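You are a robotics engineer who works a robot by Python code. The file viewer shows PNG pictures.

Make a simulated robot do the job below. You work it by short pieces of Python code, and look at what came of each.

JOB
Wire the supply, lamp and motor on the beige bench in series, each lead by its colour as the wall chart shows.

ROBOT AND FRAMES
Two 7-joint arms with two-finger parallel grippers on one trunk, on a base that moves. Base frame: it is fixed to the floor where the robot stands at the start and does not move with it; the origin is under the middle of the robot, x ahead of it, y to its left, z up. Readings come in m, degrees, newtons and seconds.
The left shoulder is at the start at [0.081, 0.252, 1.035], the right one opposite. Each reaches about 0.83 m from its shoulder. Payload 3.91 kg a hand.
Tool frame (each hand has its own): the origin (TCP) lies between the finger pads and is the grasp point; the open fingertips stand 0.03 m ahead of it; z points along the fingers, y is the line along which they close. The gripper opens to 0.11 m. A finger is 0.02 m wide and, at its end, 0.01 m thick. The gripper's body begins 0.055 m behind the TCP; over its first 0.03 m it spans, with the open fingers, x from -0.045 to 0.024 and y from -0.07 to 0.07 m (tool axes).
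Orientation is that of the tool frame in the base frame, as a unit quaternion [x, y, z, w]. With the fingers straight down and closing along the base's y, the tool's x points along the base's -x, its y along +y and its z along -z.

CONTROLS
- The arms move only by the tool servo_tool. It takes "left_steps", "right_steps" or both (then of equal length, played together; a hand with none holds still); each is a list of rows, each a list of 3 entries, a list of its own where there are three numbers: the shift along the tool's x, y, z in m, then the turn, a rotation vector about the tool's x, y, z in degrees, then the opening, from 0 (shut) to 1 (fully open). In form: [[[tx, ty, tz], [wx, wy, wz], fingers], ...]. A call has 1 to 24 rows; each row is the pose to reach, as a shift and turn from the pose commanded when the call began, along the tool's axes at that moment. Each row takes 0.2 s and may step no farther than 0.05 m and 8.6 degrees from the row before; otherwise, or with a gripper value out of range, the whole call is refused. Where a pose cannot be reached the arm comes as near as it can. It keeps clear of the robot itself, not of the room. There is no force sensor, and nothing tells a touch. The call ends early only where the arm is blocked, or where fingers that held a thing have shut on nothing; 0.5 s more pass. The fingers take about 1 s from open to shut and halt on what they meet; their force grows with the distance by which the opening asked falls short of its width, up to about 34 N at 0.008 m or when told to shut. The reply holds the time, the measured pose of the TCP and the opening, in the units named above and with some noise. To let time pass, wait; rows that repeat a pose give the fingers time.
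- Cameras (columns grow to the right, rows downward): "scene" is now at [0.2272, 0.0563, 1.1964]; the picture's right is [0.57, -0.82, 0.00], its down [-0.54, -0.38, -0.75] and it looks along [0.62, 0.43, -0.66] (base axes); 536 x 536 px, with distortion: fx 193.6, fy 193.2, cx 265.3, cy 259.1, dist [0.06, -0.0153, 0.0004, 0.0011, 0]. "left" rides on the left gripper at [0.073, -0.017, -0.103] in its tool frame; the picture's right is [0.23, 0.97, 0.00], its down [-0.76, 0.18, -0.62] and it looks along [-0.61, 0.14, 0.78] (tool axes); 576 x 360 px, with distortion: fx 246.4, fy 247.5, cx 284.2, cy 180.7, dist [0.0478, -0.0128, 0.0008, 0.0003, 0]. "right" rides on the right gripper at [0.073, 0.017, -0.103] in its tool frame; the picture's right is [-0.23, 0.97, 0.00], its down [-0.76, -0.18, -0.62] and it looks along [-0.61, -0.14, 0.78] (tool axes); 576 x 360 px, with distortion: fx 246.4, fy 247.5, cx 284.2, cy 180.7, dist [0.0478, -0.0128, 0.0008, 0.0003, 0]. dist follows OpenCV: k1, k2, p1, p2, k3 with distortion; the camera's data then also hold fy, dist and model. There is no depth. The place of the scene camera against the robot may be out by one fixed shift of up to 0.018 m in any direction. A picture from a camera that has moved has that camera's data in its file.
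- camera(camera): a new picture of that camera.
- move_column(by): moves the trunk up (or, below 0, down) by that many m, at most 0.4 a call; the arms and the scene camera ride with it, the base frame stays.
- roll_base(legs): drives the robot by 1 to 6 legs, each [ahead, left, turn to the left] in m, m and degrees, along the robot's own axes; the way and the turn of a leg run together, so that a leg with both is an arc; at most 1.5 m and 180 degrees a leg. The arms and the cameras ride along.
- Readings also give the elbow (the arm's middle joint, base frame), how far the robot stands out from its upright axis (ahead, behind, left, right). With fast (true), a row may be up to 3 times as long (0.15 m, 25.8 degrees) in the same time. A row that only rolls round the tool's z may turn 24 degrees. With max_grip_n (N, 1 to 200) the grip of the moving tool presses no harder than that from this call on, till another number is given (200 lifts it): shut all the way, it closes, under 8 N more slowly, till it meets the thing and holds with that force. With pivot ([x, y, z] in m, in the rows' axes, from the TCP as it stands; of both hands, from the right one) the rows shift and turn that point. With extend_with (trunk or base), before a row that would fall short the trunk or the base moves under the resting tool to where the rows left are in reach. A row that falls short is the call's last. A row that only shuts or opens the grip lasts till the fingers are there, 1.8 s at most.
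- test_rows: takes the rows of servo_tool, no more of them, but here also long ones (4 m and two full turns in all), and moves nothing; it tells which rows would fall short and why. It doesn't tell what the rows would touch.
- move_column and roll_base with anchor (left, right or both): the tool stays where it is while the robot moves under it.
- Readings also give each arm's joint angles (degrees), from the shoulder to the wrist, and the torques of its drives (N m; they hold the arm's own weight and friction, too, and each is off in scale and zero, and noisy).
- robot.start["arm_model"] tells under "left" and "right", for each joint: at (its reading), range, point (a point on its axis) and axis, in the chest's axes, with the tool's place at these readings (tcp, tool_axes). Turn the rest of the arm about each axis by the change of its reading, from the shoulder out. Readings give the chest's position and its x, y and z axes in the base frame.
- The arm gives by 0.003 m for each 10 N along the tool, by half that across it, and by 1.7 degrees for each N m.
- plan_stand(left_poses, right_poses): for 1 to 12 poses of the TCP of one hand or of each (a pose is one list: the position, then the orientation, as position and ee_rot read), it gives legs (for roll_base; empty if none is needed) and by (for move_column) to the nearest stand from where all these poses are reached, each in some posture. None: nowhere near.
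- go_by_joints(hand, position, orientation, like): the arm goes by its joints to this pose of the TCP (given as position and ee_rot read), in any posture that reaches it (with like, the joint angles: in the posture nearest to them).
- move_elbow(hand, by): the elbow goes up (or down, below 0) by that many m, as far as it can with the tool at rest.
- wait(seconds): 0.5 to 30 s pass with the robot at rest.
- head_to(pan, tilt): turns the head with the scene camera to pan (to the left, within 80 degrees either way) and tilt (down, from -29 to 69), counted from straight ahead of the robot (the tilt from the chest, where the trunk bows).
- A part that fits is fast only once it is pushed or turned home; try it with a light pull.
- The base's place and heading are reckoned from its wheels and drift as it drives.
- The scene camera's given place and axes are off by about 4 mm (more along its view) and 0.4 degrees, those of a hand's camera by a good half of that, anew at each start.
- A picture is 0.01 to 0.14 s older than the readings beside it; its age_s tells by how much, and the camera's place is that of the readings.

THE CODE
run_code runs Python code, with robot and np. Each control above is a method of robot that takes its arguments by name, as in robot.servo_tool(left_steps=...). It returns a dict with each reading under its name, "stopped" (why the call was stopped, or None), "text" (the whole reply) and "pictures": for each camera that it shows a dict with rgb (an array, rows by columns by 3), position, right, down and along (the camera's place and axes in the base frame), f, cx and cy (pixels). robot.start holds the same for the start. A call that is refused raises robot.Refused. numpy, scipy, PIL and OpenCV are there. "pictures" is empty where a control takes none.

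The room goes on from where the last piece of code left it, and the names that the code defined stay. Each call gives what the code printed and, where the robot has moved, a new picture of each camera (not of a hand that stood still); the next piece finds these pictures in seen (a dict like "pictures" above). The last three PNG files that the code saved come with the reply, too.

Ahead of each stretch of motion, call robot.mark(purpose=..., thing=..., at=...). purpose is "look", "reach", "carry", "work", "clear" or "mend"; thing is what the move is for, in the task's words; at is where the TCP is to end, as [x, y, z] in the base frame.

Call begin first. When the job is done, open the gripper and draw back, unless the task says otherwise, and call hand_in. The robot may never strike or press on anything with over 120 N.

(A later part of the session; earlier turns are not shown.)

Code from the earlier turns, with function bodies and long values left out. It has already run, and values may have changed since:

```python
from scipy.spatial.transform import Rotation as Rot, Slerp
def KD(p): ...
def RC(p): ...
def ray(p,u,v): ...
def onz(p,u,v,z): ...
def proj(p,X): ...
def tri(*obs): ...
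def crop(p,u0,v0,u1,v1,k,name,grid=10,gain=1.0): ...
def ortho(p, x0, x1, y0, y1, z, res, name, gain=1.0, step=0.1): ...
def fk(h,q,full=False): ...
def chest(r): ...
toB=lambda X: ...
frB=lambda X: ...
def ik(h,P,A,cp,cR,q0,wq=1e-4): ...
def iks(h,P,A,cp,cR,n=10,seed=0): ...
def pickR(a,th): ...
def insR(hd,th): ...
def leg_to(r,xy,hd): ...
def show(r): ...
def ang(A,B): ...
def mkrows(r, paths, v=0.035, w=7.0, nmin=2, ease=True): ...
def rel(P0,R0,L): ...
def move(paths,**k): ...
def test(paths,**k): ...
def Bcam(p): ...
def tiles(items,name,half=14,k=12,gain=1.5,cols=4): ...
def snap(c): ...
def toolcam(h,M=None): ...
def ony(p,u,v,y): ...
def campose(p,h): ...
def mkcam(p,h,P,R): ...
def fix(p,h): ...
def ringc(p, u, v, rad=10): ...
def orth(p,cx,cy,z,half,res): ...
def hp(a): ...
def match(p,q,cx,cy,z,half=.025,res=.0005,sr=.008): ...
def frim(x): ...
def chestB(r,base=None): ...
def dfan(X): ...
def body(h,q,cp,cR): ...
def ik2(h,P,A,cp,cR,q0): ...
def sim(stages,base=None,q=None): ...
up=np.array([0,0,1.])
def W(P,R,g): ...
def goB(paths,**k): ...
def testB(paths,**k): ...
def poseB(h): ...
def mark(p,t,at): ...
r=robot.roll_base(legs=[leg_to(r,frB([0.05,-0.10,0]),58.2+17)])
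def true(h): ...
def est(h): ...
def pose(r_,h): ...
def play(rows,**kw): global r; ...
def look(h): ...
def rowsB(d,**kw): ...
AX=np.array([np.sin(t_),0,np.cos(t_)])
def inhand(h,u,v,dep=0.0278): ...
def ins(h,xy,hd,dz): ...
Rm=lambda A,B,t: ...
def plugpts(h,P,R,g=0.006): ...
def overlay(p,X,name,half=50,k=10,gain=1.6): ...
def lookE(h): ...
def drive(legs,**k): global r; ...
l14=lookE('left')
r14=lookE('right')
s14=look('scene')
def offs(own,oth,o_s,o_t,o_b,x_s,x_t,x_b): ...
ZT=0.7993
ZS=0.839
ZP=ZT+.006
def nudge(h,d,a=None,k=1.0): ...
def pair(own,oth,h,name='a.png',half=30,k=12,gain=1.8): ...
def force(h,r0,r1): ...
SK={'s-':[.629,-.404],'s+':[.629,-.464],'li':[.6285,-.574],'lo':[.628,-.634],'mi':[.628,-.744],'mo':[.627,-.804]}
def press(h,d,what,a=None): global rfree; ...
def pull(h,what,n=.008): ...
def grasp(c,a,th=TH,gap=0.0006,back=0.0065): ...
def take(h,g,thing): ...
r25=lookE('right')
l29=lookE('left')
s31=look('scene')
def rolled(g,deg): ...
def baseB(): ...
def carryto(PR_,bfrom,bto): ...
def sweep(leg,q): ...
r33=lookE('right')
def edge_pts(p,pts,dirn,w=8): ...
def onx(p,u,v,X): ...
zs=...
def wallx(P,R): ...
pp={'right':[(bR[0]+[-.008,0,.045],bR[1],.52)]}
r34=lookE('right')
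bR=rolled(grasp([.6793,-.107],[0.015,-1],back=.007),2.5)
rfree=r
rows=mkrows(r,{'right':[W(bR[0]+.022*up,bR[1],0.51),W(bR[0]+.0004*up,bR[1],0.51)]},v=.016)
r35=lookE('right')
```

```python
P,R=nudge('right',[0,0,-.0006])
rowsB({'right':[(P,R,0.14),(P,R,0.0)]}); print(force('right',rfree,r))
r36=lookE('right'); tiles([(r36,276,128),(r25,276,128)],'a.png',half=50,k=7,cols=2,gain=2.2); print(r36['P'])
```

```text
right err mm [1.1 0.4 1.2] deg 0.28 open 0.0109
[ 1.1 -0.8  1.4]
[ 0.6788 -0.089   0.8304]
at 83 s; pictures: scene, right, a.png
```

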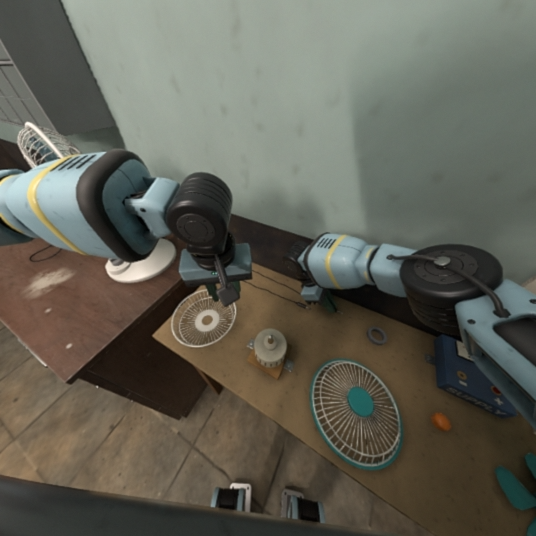

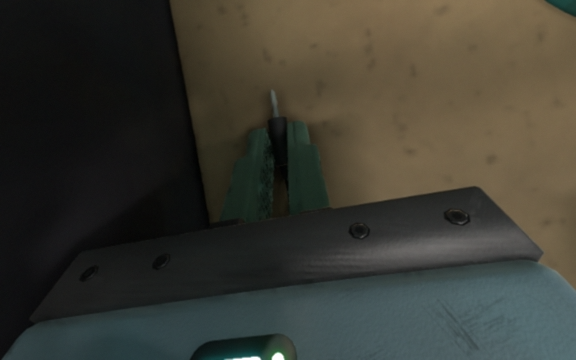

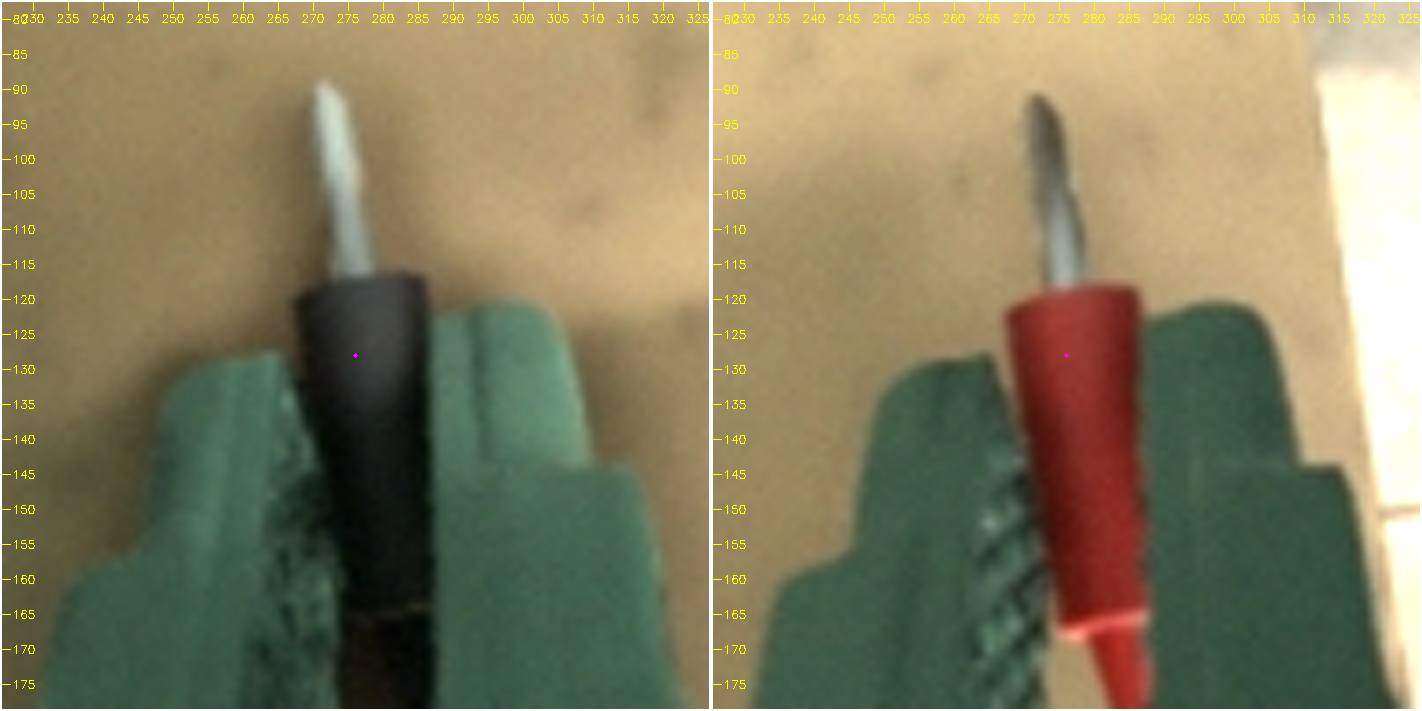

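```python
PR,RR=nudge('right',[0,0,0]);PL,RL=nudge('left',[0,0,0])
bL=grasp([.646,-.017],[0.02,-1])
Ru=Rot.from_euler('y',-2.5,degrees=True).as_matrix()@pickR([0,-1],84)
pp={'right':[(PR+[-.003,-.002,.012],Rm(RR,Ru,.15),0),([.672,-.125,.863],Ru,0),([.672,-.135,.865],Ru,0)],
    'left':[(PL+[.008,-.003,0],Rm(RL,bL[1],.05),.3),([.575,.045,1.0],pickR([-.3,-1],80),.3),(bL[0]+.045*up,bL[1],.28)]}
q=sim([{h:pp[h][i] for h in pp} for i in range(3)])
mark('reach','black lead',bL[0])
if testB(pp): goB(pp,v=.025,w=6); show(r)
l37=lookE('left');ortho(l37,0.58,0.72,-0.10,0.04,ZP,0.00016,'a.png',gain=1.4,step=.01)
```

```text
{'err': 0.0, 'fan': 0.094, 'wallX': 0.725, 'arms': 0.147, 'minY': -0.424}
     right [ 104.    5. -122.   59.   93.  -92.  -11.] elbow [ 0.58 -0.24  1.15] wrist [0.67 0.01 1.  ]
     left [115.  33. -91. 117.  92. -89. 100.] elbow [0.27 0.35 1.23] wrist [0.46 0.1  1.23]
{'err': 0.0, 'fan': 0.078, 'wallX': 0.721, 'arms': 0.068, 'minY': -0.437}
     right [ 110.   29. -116.   90.   87.  -70.   -4.] elbow [ 0.61 -0.38  1.19] wrist [ 0.66 -0.11  1.05]
     left [109.  15. -90.  84.  98. -85. 118.] elbow [0.35 0.27 1.19] wrist [0.58 0.08 1.19]
{'err': 0.0, 'fan': 0.086, 'wallX': 0.719, 'arms': 0.039, 'minY': -0.447}
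     right [ 110.   31. -116.   91.   87.  -70.   -4.] elbow [ 0.61 -0.39  1.19] wrist [ 0.66 -0.12  1.05]
     left [ 88.   5. -82.  52. 107. -68. 105.] elbow [0.35 0.21 1.08] wrist [0.64 0.12 1.02]
every row is in reach
right err mm [ 1.  -0.9  0.9] deg 0.28 open 0.0109
left err mm [-1.3 -0.5 -0.4] deg 0.17 open 0.0332
t 86.0 stopped None
left B [ 0.645  -0.0003  0.874 ] open 0.0332 q [87.6, 5.3, -81.3, 53.4, 105.5, -68.3, 105.3] elbowB [0.3551 0.2141 1.0742]
right B [ 0.6728 -0.1355  0.8665] open 0.0109 q [111.9, 30.2, -118.6, 91.4, 88.2, -68.2, -4.1] elbowB [ 0.6091 -0.3834  1.1949]
baseB [ 0.1291 -0.1613] 23.8 chestB [ 0.1537 -0.1515  1.2047] out [0.638, 0.28, 0.327, 0.476] trunk [-0.456, 0.058]
at 86 s; pictures: scene, right, left, a.png
```

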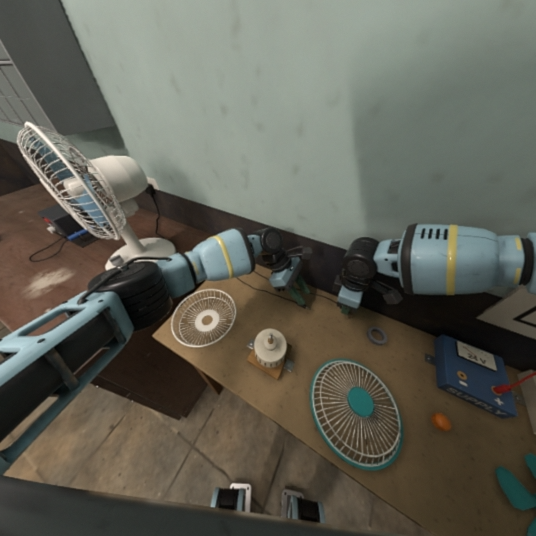

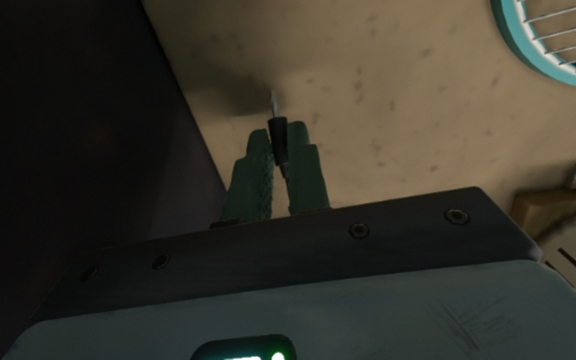

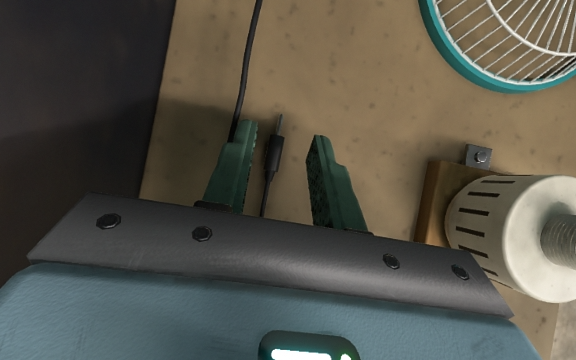

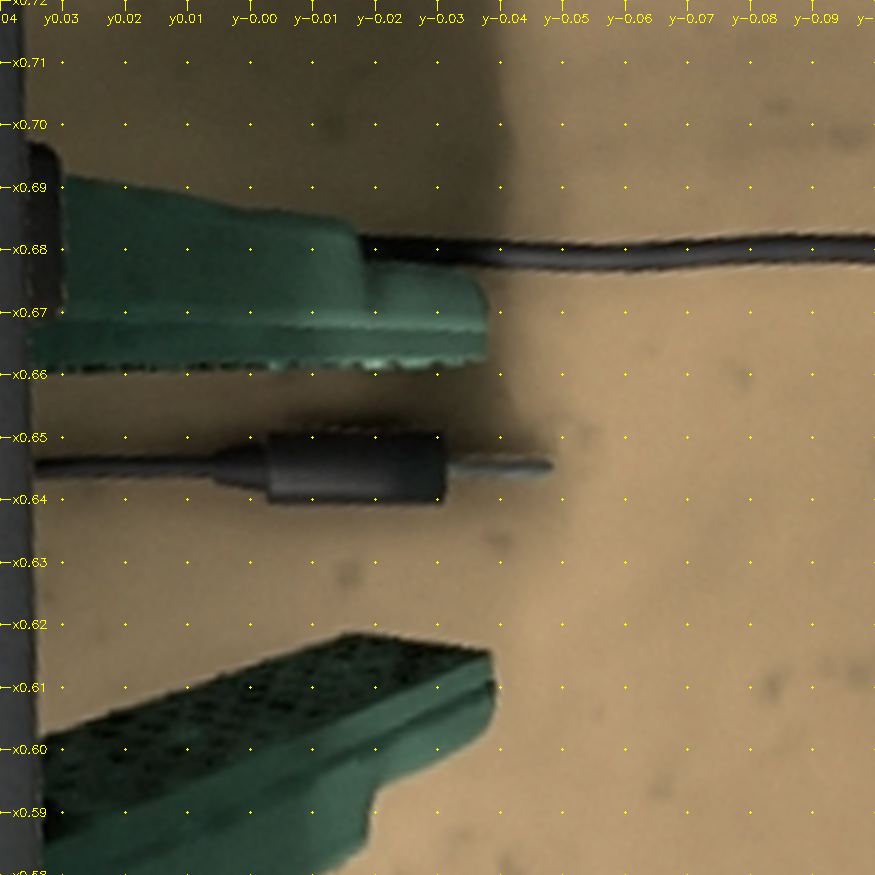

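```python
bL=grasp([.6458,-.0168],[0.005,-1],back=.007)
mark('reach','black lead',bL[0])
rows=mkrows(r,{'left':[W(bL[0]+.03*up,bL[1],0.21),W(bL[0],bL[1],0.2)]},v=.018)
rows['left']+=[W(bL[0],bL[1],0.2),W(bL[0],bL[1],0.0)]
play(rows)
l38=lookE('left');r38=lookE('right');print(l38['P'])
tiles([(l38,286,125),(r38,276,120)],'a.png',half=45,k=8,cols=2,gain=2)
s38=look('scene');crop(s38,190,220,400,360,6,'b.png',gain=1.7)
```

```text
left err mm [-1.6 -0.   0.3] deg 0.15 open 0.0106
[0.6442 0.0008 0.83  ]
at 88 s; pictures: scene, left, a.png, b.png
```

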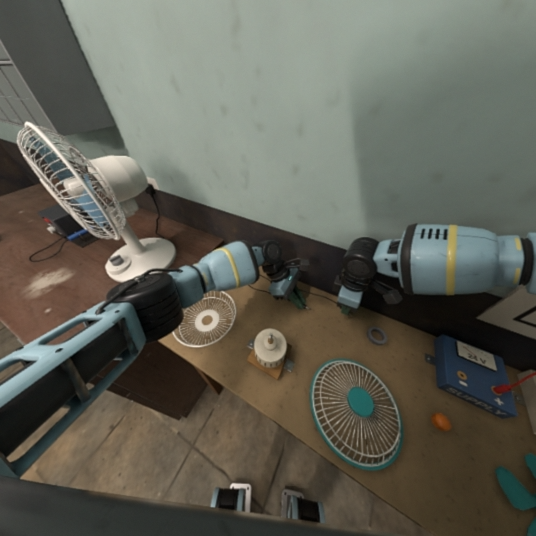

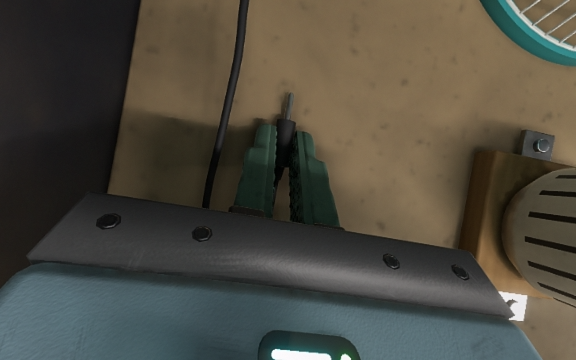

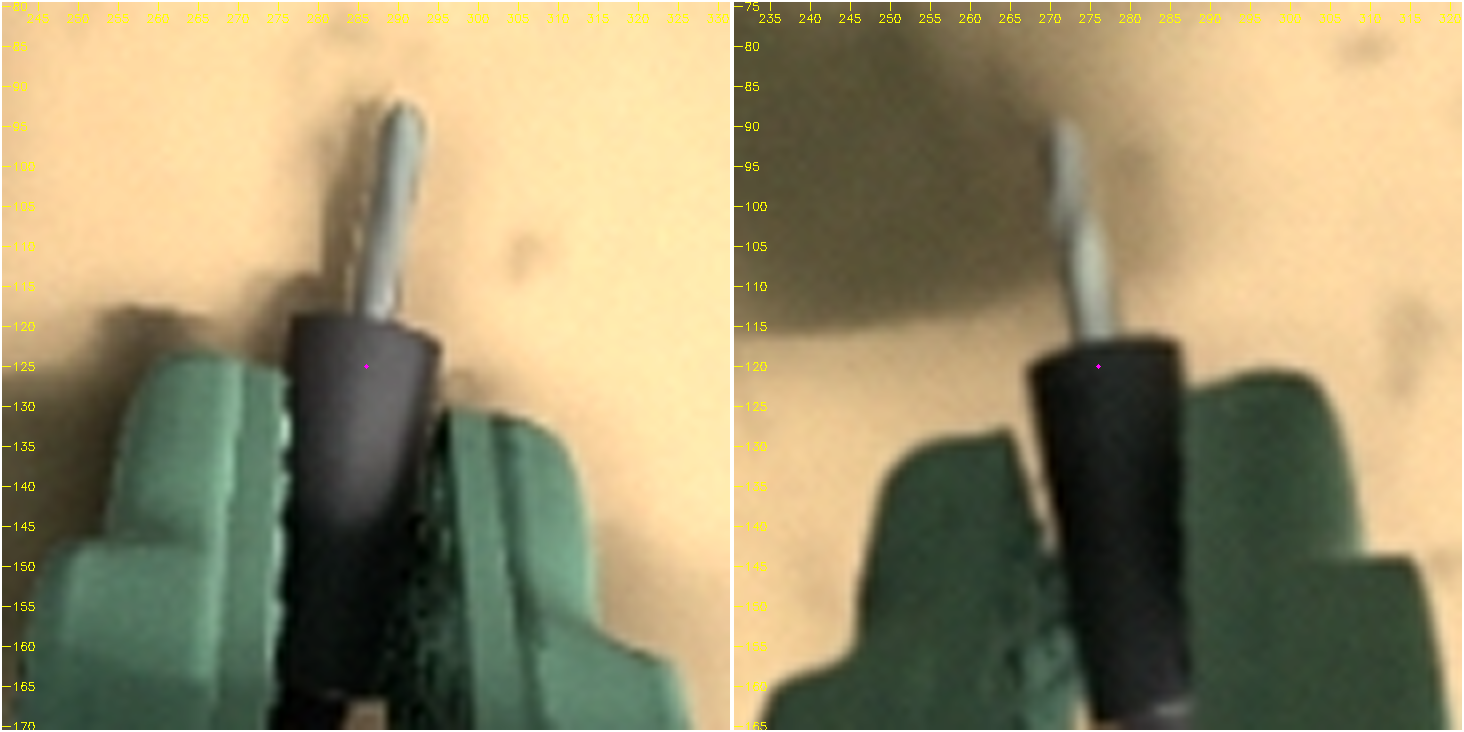

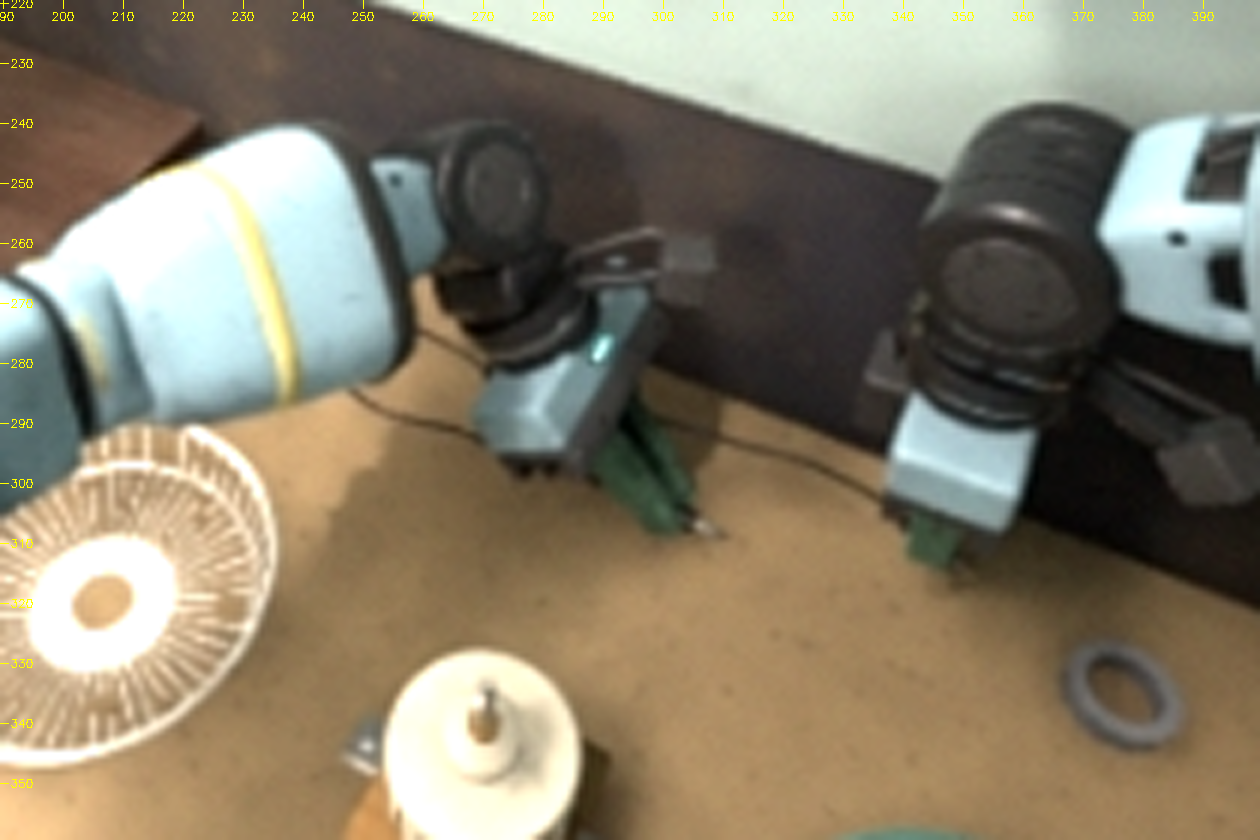

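```python
TIP={'left':inhand('left',291.2,91.8,.0255),'right':inhand('right',271.3,88.8,.025)}
PR,RR=nudge('right',[0,0,0]);PL,RL=nudge('left',[0,0,0])
eL=([.585,.085,1.17],insR(30,40));eR=([.63,-.17,1.17],insR(42,38))
pp={'left':[(PL+[0,.003,.04],RL,0),([.635,.05,1.0],Rm(RL,eL[1],.3),0),(*eL,0)],
    'right':[(PR+[-.006,0,.03],RR,0),([.645,-.15,1.01],Rm(RR,eR[1],.2),0),(*eR,0)]}
q=sim([{h:pp[h][i] for h in pp} for i in range(3)]); testB(pp)
B3=(-0.03,-0.45,-13)
leg=leg_to(r,frB([B3[0],B3[1],0]),58.2+B3[2]);sweep(leg,q)
```

```text
{'err': 0.0, 'fan': 0.143, 'wallX': 0.718, 'arms': 0.045, 'minY': -0.451}
     left [ 87.   4. -80.  51. 105. -70. 103.] elbow [0.35 0.21 1.07] wrist [0.65 0.12 1.02]
     right [ 115.   31. -118.   95.   90.  -71.   -3.] elbow [ 0.61 -0.39  1.21] wrist [ 0.66 -0.12  1.08]
{'err': 0.0, 'fan': 0.091, 'wallX': 0.71, 'arms': 0.05, 'minY': -0.514}
     left [105.  12. -85.  72.  96. -79. 106.] elbow [0.35 0.26 1.17] wrist [0.62 0.11 1.18]
     right [ 127.   42. -112.  110.   93.  -74.    9.] elbow [ 0.59 -0.45  1.27] wrist [ 0.63 -0.16  1.2 ]
{'err': 0.0, 'fan': 0.09, 'wallX': 0.685, 'arms': 0.079, 'minY': -0.616}
     left [131.  19. -93. 107.  71. -90.  93.] elbow [0.31 0.28 1.31] wrist [0.48 0.02 1.32]
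     right [ 142.   60. -102.  131.   82.  -69.   57.] elbow [ 0.54 -0.56  1.3 ] wrist [ 0.54 -0.25  1.32]
every row is in reach
[ 0.11 -0.23 16.44] fan 0.192 wallX 0.627 minY -0.73 L [ 0.6  -0.04  1.17] R [ 0.61 -0.3   1.17]
[ 0.09 -0.29  9.08] fan 0.27 wallX 0.603 minY -0.834 L [ 0.59 -0.17  1.17] R [ 0.57 -0.42  1.17]
[ 0.06 -0.35  1.72] fan 0.36 wallX 0.581 minY -0.926 L [ 0.57 -0.29  1.17] R [ 0.52 -0.54  1.17]
[ 0.02 -0.4  -5.64] fan 0.454 wallX 0.544 minY -1.005 L [ 0.53 -0.41  1.17] R [ 0.45 -0.66  1.17]
[ -0.03  -0.45 -13.  ] fan 0.551 wallX 0.492 minY -1.07 L [ 0.48 -0.53  1.17] R [ 0.37 -0.76  1.17]
at 88 s; pictures: scene
```

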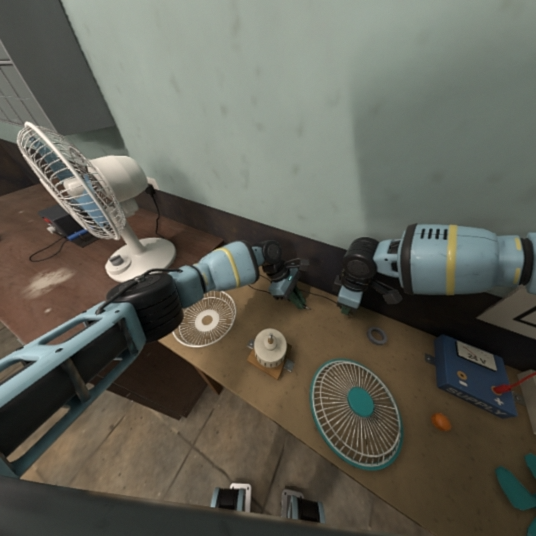

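```python
eL=([.59,.10,1.17],insR(28,40));eR=([.635,-.17,1.17],insR(40,36))
pp={'left':[(PL+[0,.008,.04],RL,0),([.635,.06,1.0],Rm(RL,eL[1],.3),0),(*eL,0)],
    'right':[(PR+[-.006,0,.03],RR,0),([.645,-.15,1.01],Rm(RR,eR[1],.2),0),(*eR,0)]}
mark('carry','black lead',eL[0])
if testB(pp): goB(pp,v=.028,w=6.5); show(r)
s39=look('scene');l39=lookE('left');r39=lookE('right');crop(s39,150,100,450,380,4,'b.png',gain=1.7,grid=20)
```

```text
every row is in reach
left err mm [-1.3  0.6 -1.3] deg 0.31 open 0.0106
right err mm [1.2 0.3 0.6] deg 0.27 open 0.0109
t 91.8 stopped None
left B [0.5887 0.0996 1.1685] open 0.0106 q [132.2, 21.7, -94.7, 106.8, 71.0, -87.0, 90.1] elbowB [0.3019 0.2971 1.3165]
right B [ 0.6352 -0.1696  1.1709] open 0.0109 q [144.2, 58.2, -103.4, 129.0, 83.7, -70.7, 58.0] elbowB [ 0.539  -0.5497  1.3081]
baseB [ 0.1291 -0.1613] 23.8 chestB [ 0.1547 -0.1508  1.2045] out [0.552, 0.28, 0.405, 0.588] trunk [-0.456, 0.058]
at 93 s; pictures: scene, right, left, b.png
```

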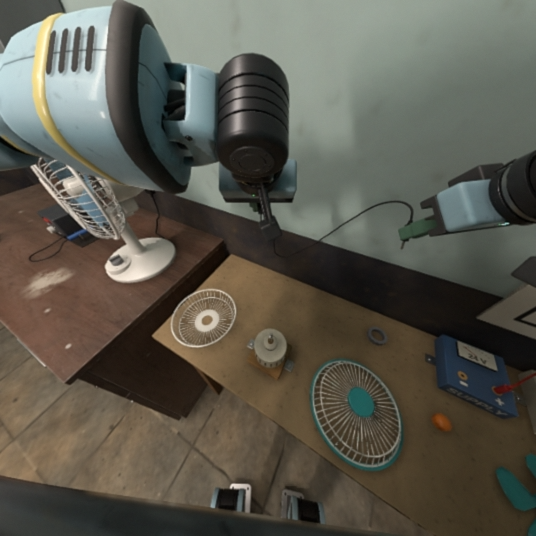

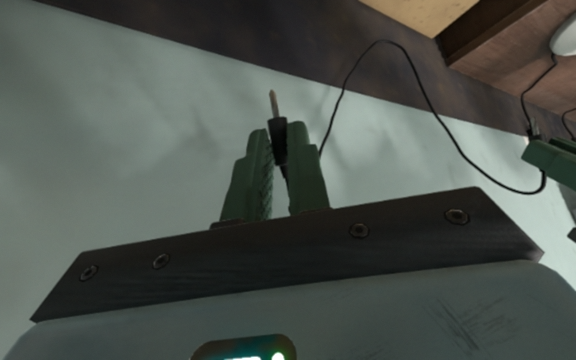

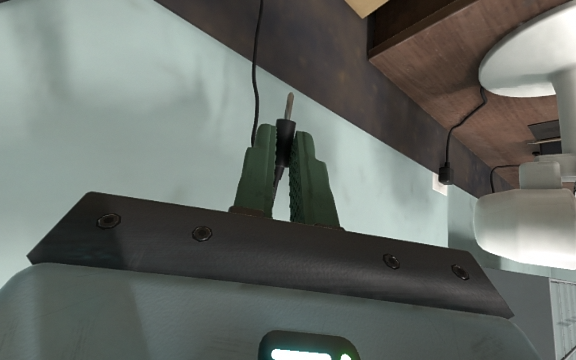

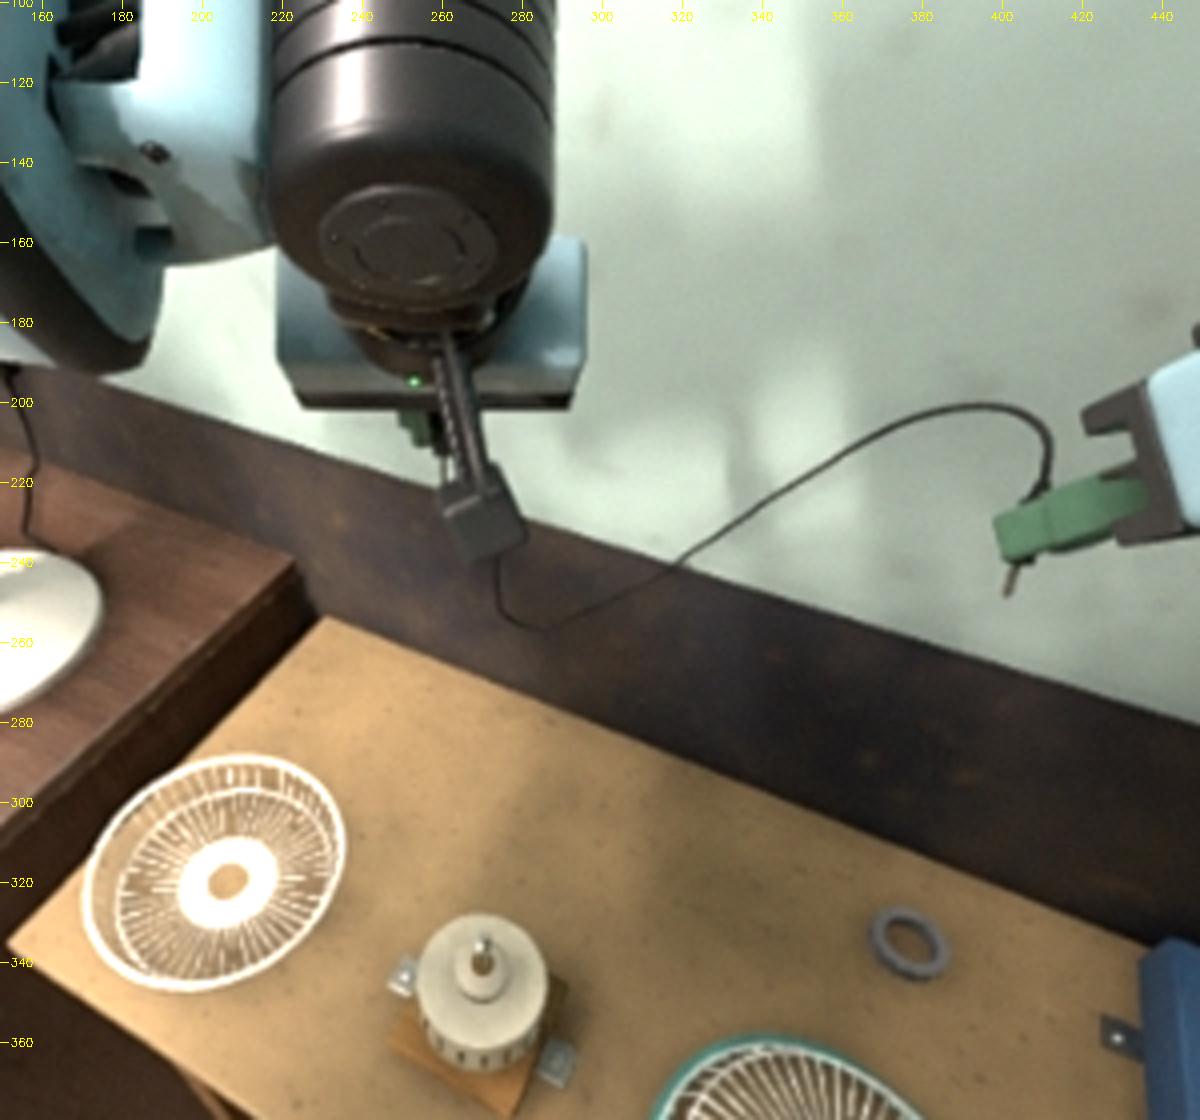

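```python
V,e=tri((s39,283,256),(r39,386,41));print('V tip',V,e)
print('red top',onx(s31,254,231,.632),'yellow top',onx(s31,310,224,.63))
B3=(-0.03,-0.41,-14)
leg=leg_to(r,frB([B3[0],B3[1],0]),58.2+B3[2]);sweep(leg,{h:np.array(r[h+'_joint angles']) for h in('left','right')})
b=np.array(baseB())
for i in range(10):
    hh=np.radians(b[2]+leg[2]/20);b=b+np.array([np.cos(hh)*leg[0]-np.sin(hh)*leg[1],np.sin(hh)*leg[0]+np.cos(hh)*leg[1],leg[2]])/10
    print(carryto((V,np.eye(3)),baseB(),b)[0])
```

```text
V tip [0.7073 0.0848 0.9305] [0.0017, 0.0017]
red top [ 0.632  -0.5206  0.9998] yellow top [ 0.63   -0.7011  1.0066]
[ 0.11 -0.22 16.24] fan 0.18 wallX 0.631 minY -0.717 L [ 0.6  -0.02  1.17] R [ 0.61 -0.29  1.17]
[ 0.09 -0.27  8.68] fan 0.248 wallX 0.608 minY -0.814 L [ 0.6  -0.14  1.17] R [ 0.57 -0.41  1.17]
[ 0.05 -0.32  1.12] fan 0.329 wallX 0.588 minY -0.899 L [ 0.58 -0.26  1.17] R [ 0.52 -0.53  1.17]
[ 0.01 -0.37 -6.44] fan 0.416 wallX 0.553 minY -0.97 L [ 0.54 -0.37  1.17] R [ 0.45 -0.63  1.17]
[ -0.03  -0.41 -14.  ] fan 0.506 wallX 0.504 minY -1.027 L [ 0.49 -0.48  1.17] R [ 0.36 -0.73  1.17]
[0.7142 0.0172 0.9305]
[ 0.7166 -0.0507  0.9305]
[ 0.7145 -0.1187  0.9305]
[ 0.708  -0.1863  0.9305]
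[ 0.697  -0.2534  0.9305]
[ 0.6816 -0.3196  0.9305]
[ 0.6619 -0.3846  0.9305]
[ 0.6379 -0.4482  0.9305]
[ 0.6098 -0.5101  0.9305]
[ 0.5777 -0.57    0.9305]
at 93 s; pictures: none, as the robot has not moved
```

```python
Bm=(-0.035,-0.29,5);B3=(-0.035,-0.41,-14)
leg1=leg_to(r,frB([Bm[0],Bm[1],0]),58.2+Bm[2])
leg2=leg_to({'robot x, y, heading':[*frB([Bm[0],Bm[1],0])[:2],58.2+Bm[2]]},frB([B3[0],B3[1],0]),58.2+B3[2])
print(leg1,leg2)
mark('carry','black lead to supply -',ins('left',SK['s-'],-12,.005)[0])
drive([leg1,leg2])
s40=look('scene');l40=lookE('left');r40=lookE('right');crop(s40,150,100,450,380,4,'b.png',gain=1.7,grid=20)
```

```text
[-0.19178266028498428, -0.08423395209223536, -18.799999999999997] [0.009458369767014035, -0.12017998273012481, -19.0]
t 96.3 stopped None
left B [ 0.4912 -0.484   1.1695] open 0.0106 q [132.2, 21.7, -94.6, 106.8, 70.9, -86.8, 89.7] elbowB [ 0.3892 -0.1526  1.3147]
right B [ 0.3608 -0.7251  1.1703] open 0.0109 q [144.1, 58.2, -103.3, 128.9, 83.9, -70.6, 57.7] elbowB [ 0.0497 -0.9617  1.3029]
baseB [-0.0277 -0.4044] -14.6 chestB [-0.0055 -0.4122  1.2051] out [0.552, 0.28, 0.405, 0.588] trunk [-0.455, 0.059]
at 98 s; pictures: scene, right, left, b.png
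```

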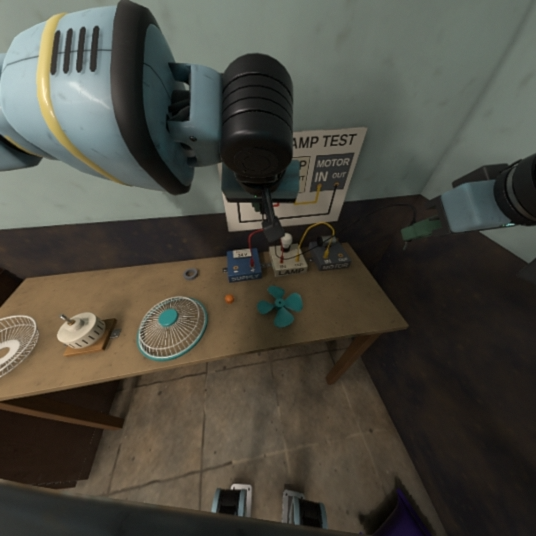

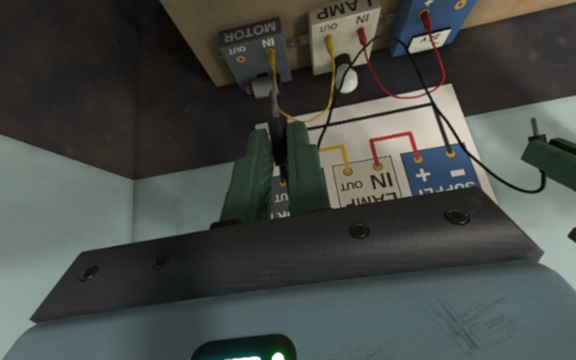

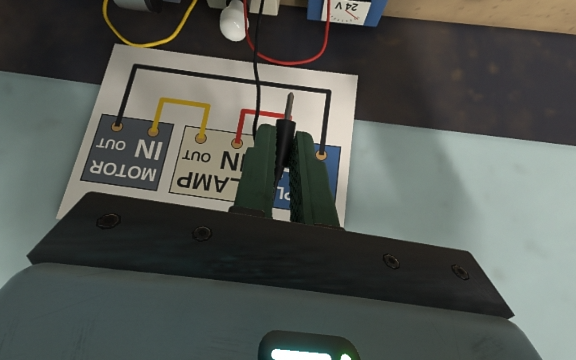

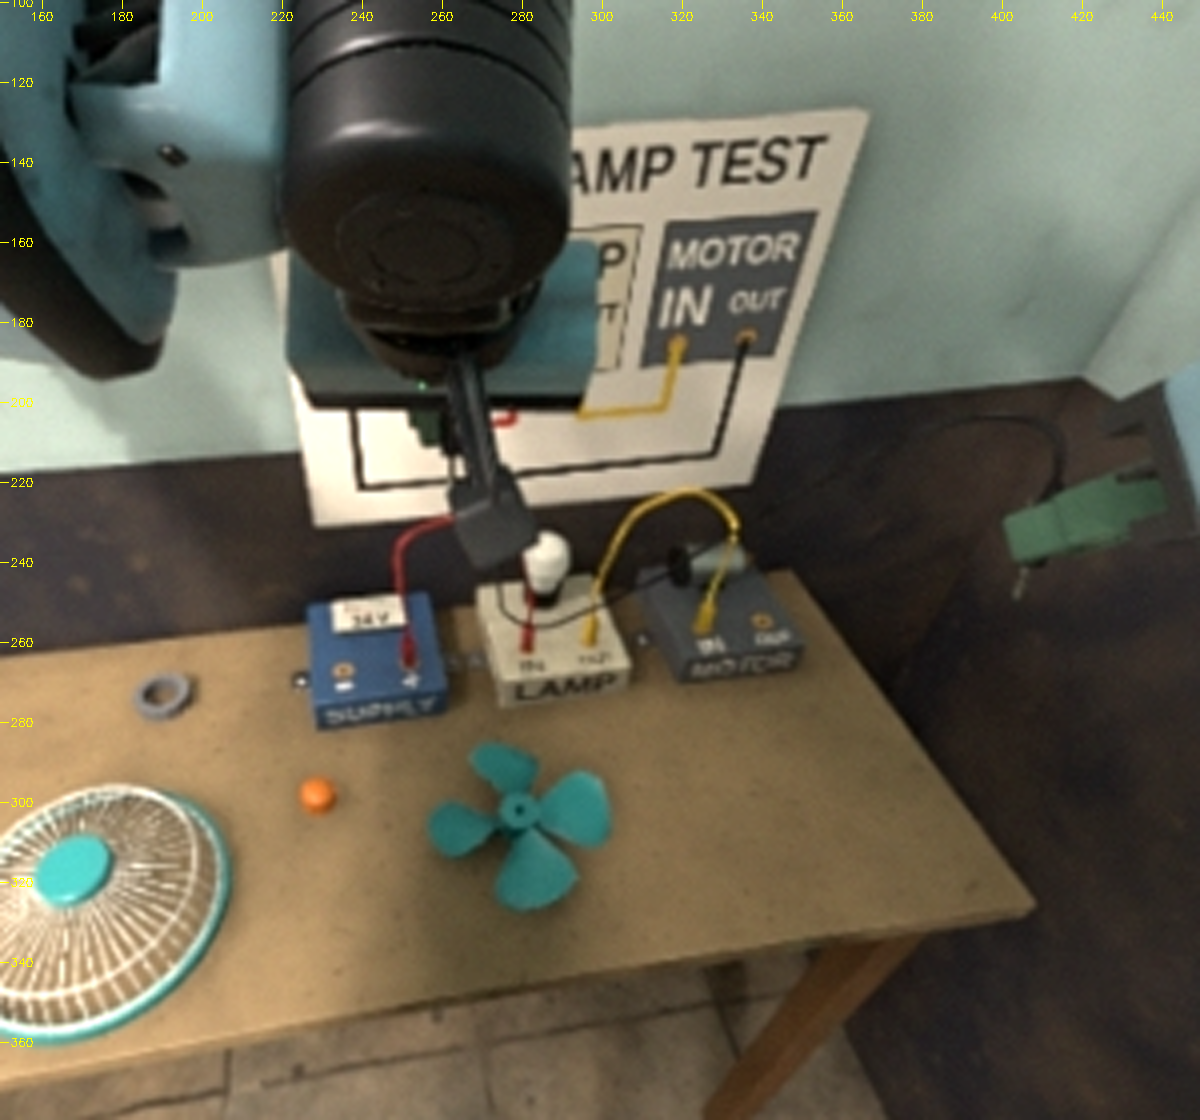

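```python
c=ringc(r40,241,58,8);print('mo',c,onz(r40,*c[:2],ZS))
tiles([(r40,451,83),(l40,358,76),(r40,254,124),(l40,115,44),(r40,458,6),(s40,235,267),(s40,340,255),(s14,225.5,269)],'b.png',gain=1.3)
print('bl',tri((r40,451,83),(l40,358,76)),'br',tri((r40,254,124),(l40,115,44)))
a1=ringc(s40,235,267,5);a0=ringc(s14,225.5,269,5);print(onz(s40,*a1[:2],ZS),onz(s14,*a0[:2],ZS))
tl=ins('left',[.633,-.404],-12,.012)
for tr in[([.46,-.76,1.14],insR(12,30)),([.47,-.74,1.13],insR(15,32))]:
    cam=mkcam(r40,'right',np.array(tr[0]),tr[1]);print(proj(cam,[[.631,-.404,ZS]]),np.linalg.norm(cam['position']-[.631,-.404,ZS]))
    q=sim([{'left':tl,'right':tr}])
```

```text
mo (240.37195873260498, 58.79665279388428, array([7.3409, 9.3067])) [ 0.6348 -0.8078  0.839 ]
bl (array([ 0.7499, -0.3931,  0.9178]), [0.0003, 0.0003]) br (array([ 0.7465, -0.8205,  0.9194]), [0.0008, 0.0008])
[ 0.6365 -0.4097  0.839 ] [ 0.6334 -0.4074  0.839 ]
[[478.3401  23.9949]] 0.5788480832565089
{'err': 0.0, 'fan': 0.427, 'wallX': 0.606, 'arms': 0.19, 'minY': -1.021}
     left [ 104.   32. -114.   97.   22.  -60.  101.] elbow [ 0.4  -0.1   1.16] wrist [ 0.46 -0.37  1.02]
     right [ 134.   49. -104.  103.   93.  -64.   28.] elbow [ 0.11 -0.94  1.29] wrist [ 0.37 -0.78  1.3 ]
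[[461.1194  24.834 ]] 0.5575936481327013
{'err': 0.0, 'fan': 0.427, 'wallX': 0.606, 'arms': 0.187, 'minY': -1.02}
     left [ 104.   32. -114.   97.   22.  -60.  101.] elbow [ 0.4  -0.1   1.16] wrist [ 0.46 -0.37  1.02]
     right [ 133.   48. -104.  103.   91.  -60.   28.] elbow [ 0.12 -0.94  1.29] wrist [ 0.37 -0.77  1.29]
at 98 s; pictures: b.png
```

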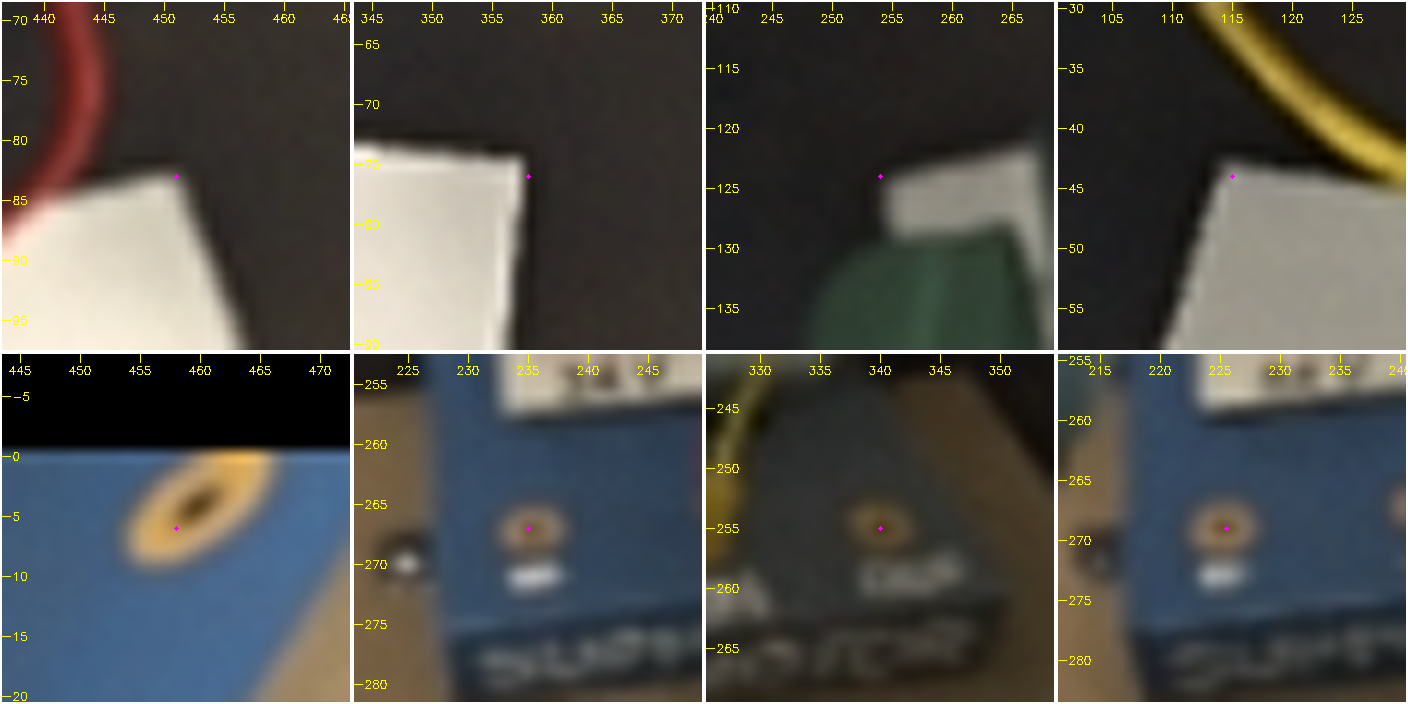

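```python
tl=ins('left',[.634,-.406],-14,.007);tr=([.47,-.76,1.18],insR(14,28))
PR,RR=nudge('right',[0,0,0])
cam=mkcam(r40,'right',np.array(tr[0]),tr[1]);print(proj(cam,[[.634,-.406,ZS]]))
pp={'left':[([.525,-.395,.97],tl[1],0),(*ins('left',[.615,-.402],-14,.03),0),(*tl,0)],
    'right':[([.43,-.755,1.18],Rm(RR,tr[1],.7),0),([.462,-.759,1.18],Rm(RR,tr[1],.93),0),(*tr,0)]}
q=sim([{h:pp[h][i] for h in pp} for i in range(3)])
mark('carry','black lead to supply -',tl[0])
if testB(pp): goB(pp,v=.022); show(r)
l41=lookE('left'); r41=lookE('right')
X=l41['P']+l41['R']@(TIP['left']-.007*AX)
tiles([(l41,*proj(l41,X)[0])],'a.png',half=30,k=12,cols=1);tiles([(r41,*proj(r41,X)[0])],'b.png',half=15,k=24,cols=1)
```

```text
[[460.8142  21.2041]]
{'err': 0.0, 'fan': 0.402, 'wallX': 0.524, 'arms': 0.188, 'minY': -1.021}
     left [ 112.   37. -114.  120.   25.  -74.  103.] elbow [ 0.39 -0.07  1.2 ] wrist [ 0.38 -0.36  1.09]
     right [ 140.   52. -103.  108.   95.  -69.   32.] elbow [ 0.08 -0.95  1.31] wrist [ 0.34 -0.77  1.34]
{'err': 0.0, 'fan': 0.403, 'wallX': 0.589, 'arms': 0.342, 'minY': -1.006}
     left [ 107.   34. -116.  103.   22.  -61.  101.] elbow [ 0.4  -0.09  1.17] wrist [ 0.44 -0.36  1.04]
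     right [ 137.   47. -102.   98.   98.  -69.   24.] elbow [ 0.11 -0.93  1.31] wrist [ 0.37 -0.78  1.35]
{'err': 0.0, 'fan': 0.417, 'wallX': 0.608, 'arms': 0.365, 'minY': -0.993}
     left [ 105.   32. -116.   97.   21.  -57.  101.] elbow [ 0.4  -0.1   1.16] wrist [ 0.46 -0.36  1.01]
     right [ 137.   46. -102.   96.   99.  -70.   22.] elbow [ 0.12 -0.93  1.31] wrist [ 0.38 -0.78  1.35]
every row is in reach
left err mm [-0.  -0.   0.4] deg 0.3 open 0.0106
right err mm [-1.1 -0.3  1.2] deg 0.21 open 0.0109
t 101.8 stopped None
left B [ 0.6084 -0.4003  0.8965] open 0.0106 q [105.5, 31.6, -116.2, 97.0, 21.4, -57.1, 101.6] elbowB [ 0.4012 -0.0984  1.1612]
right B [ 0.469  -0.7596  1.1821] open 0.0109 q [137.2, 46.2, -102.0, 95.7, 99.6, -69.9, 21.4] elbowB [ 0.1122 -0.933   1.3057]
baseB [-0.0277 -0.4045] -14.6 chestB [-0.0052 -0.4118  1.2046] out [0.647, 0.28, 0.48, 0.546] trunk [-0.455, 0.059]
at 102 s; pictures: scene, right, left, a.png, b.png
```

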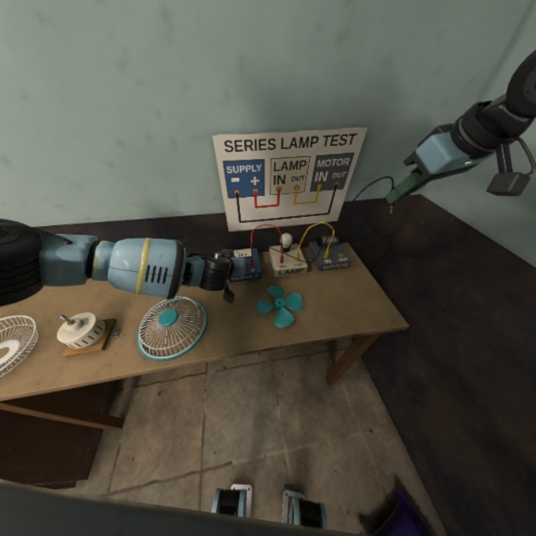

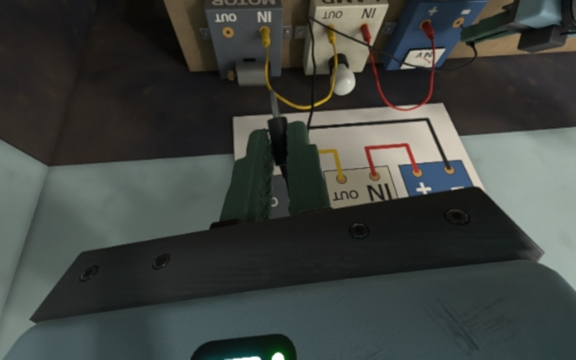

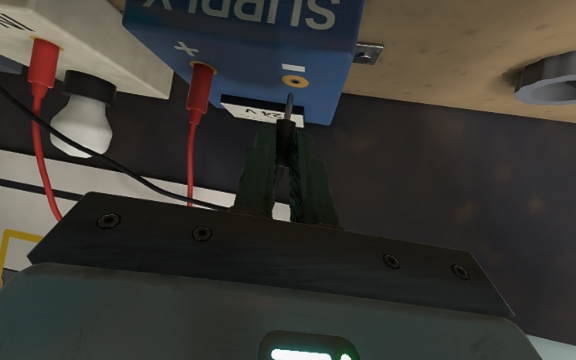

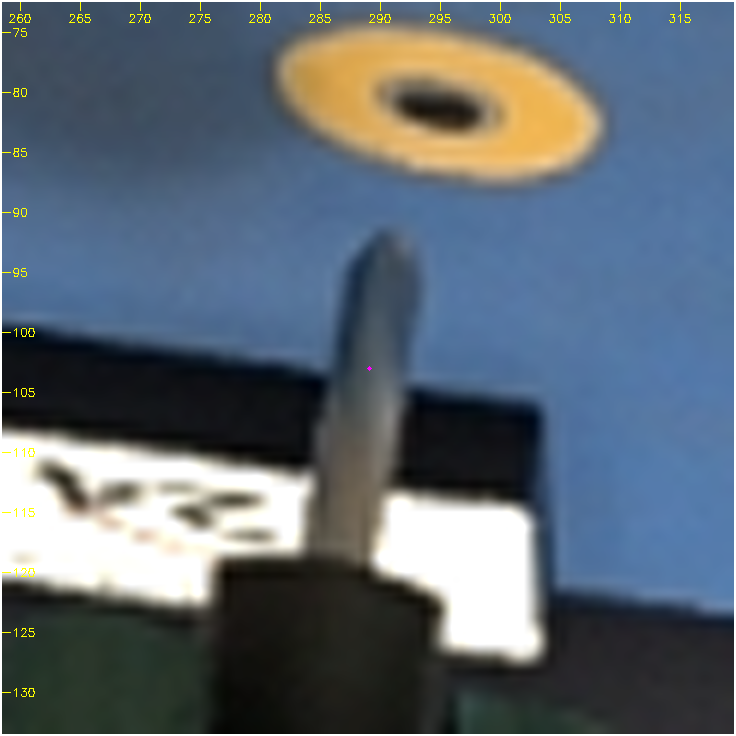

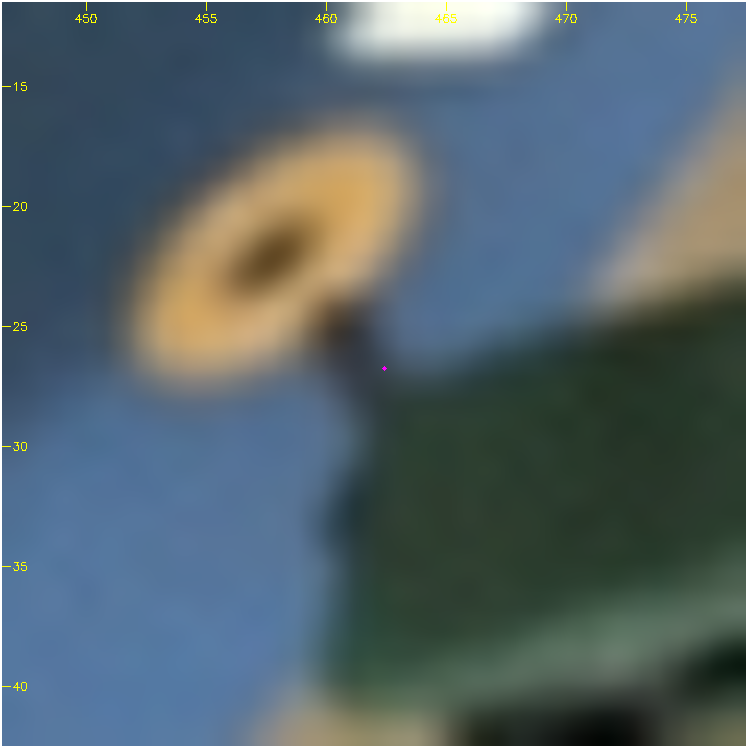

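```python
d,a=offs(l41,r41,(294.9,81.1),(291.0,91.5),(286.7,119.2),(457.8,22.1),(459.9,24.2),(461.6,27.4))
print('own cam, plane',(onz(l41,294.9,81.1,ZS)-(l41['P']+l41['R']@TIP['left']))*1000)
print('ring size now/ref',ringc(l41,294.9,81,19),ringc(l29,292.9,84.8,19))
s41=look('scene');crop(s41,210,160,410,330,6,'a.png',gain=1.8,grid=20)
print(tri((s41,309,263),(r41,310,19)))
```

```text
socket [ 0.6366 -0.406   0.8378] [0.0006, 0.0006] tip [ 0.6348 -0.4068  0.8456] [0.0003, 0.0003] 
S-T mm [ 1.7705  0.7755 -7.7318] axis [-0.0481 -0.0233 -0.9986] model axis [-0.0029 -0.004  -1.    ] 
tip in tool [ 0.0241 -0.0002  0.0525] dep 0.026570294250989484
own cam, plane [ 1.3888  0.8655 -7.3698]
ring size now/ref (294.984468460083, 80.84201240539551, array([11.4388, 26.854 ])) (292.93010902404785, 84.34576988220215, array([10.9322, 27.2334]))
(array([ 0.604 , -0.6769,  0.8556]), [0.0027, 0.0027])
at 102 s; pictures: a.png
```

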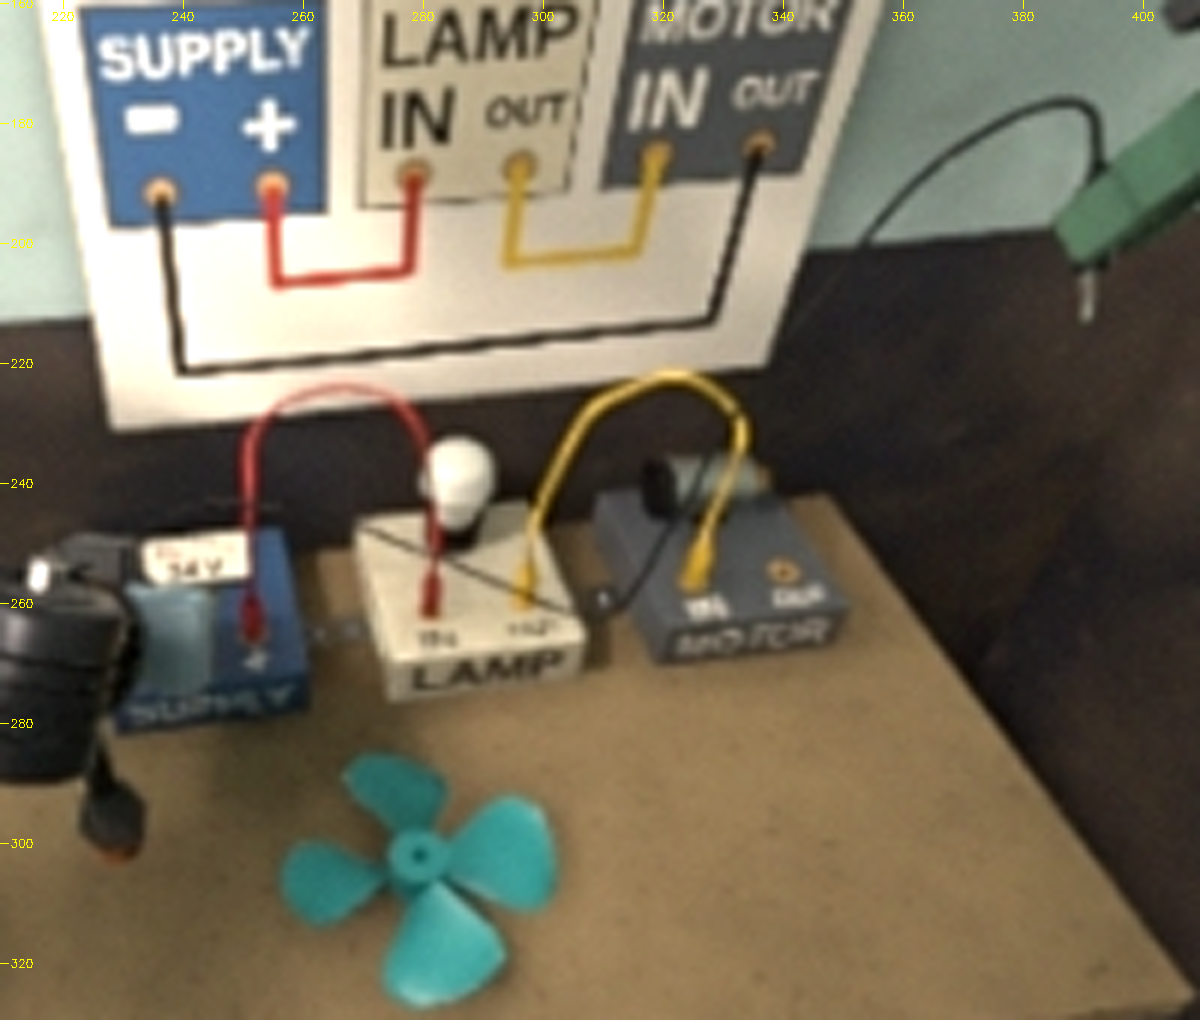

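```python
press('left',np.array([.0016,.0008,-.0075]),'black plug into supply -')
l42=lookE('left'); r42=lookE('right'); pair(l42,r42,'left',half=40,k=9,gain=1.8)
```

```text
left err mm [-0.6 -0.3  6.6] deg 0.71 open 0.0106
force [-1.2  1.4 12.2]
at 104 s; pictures: scene, left, a.png
```

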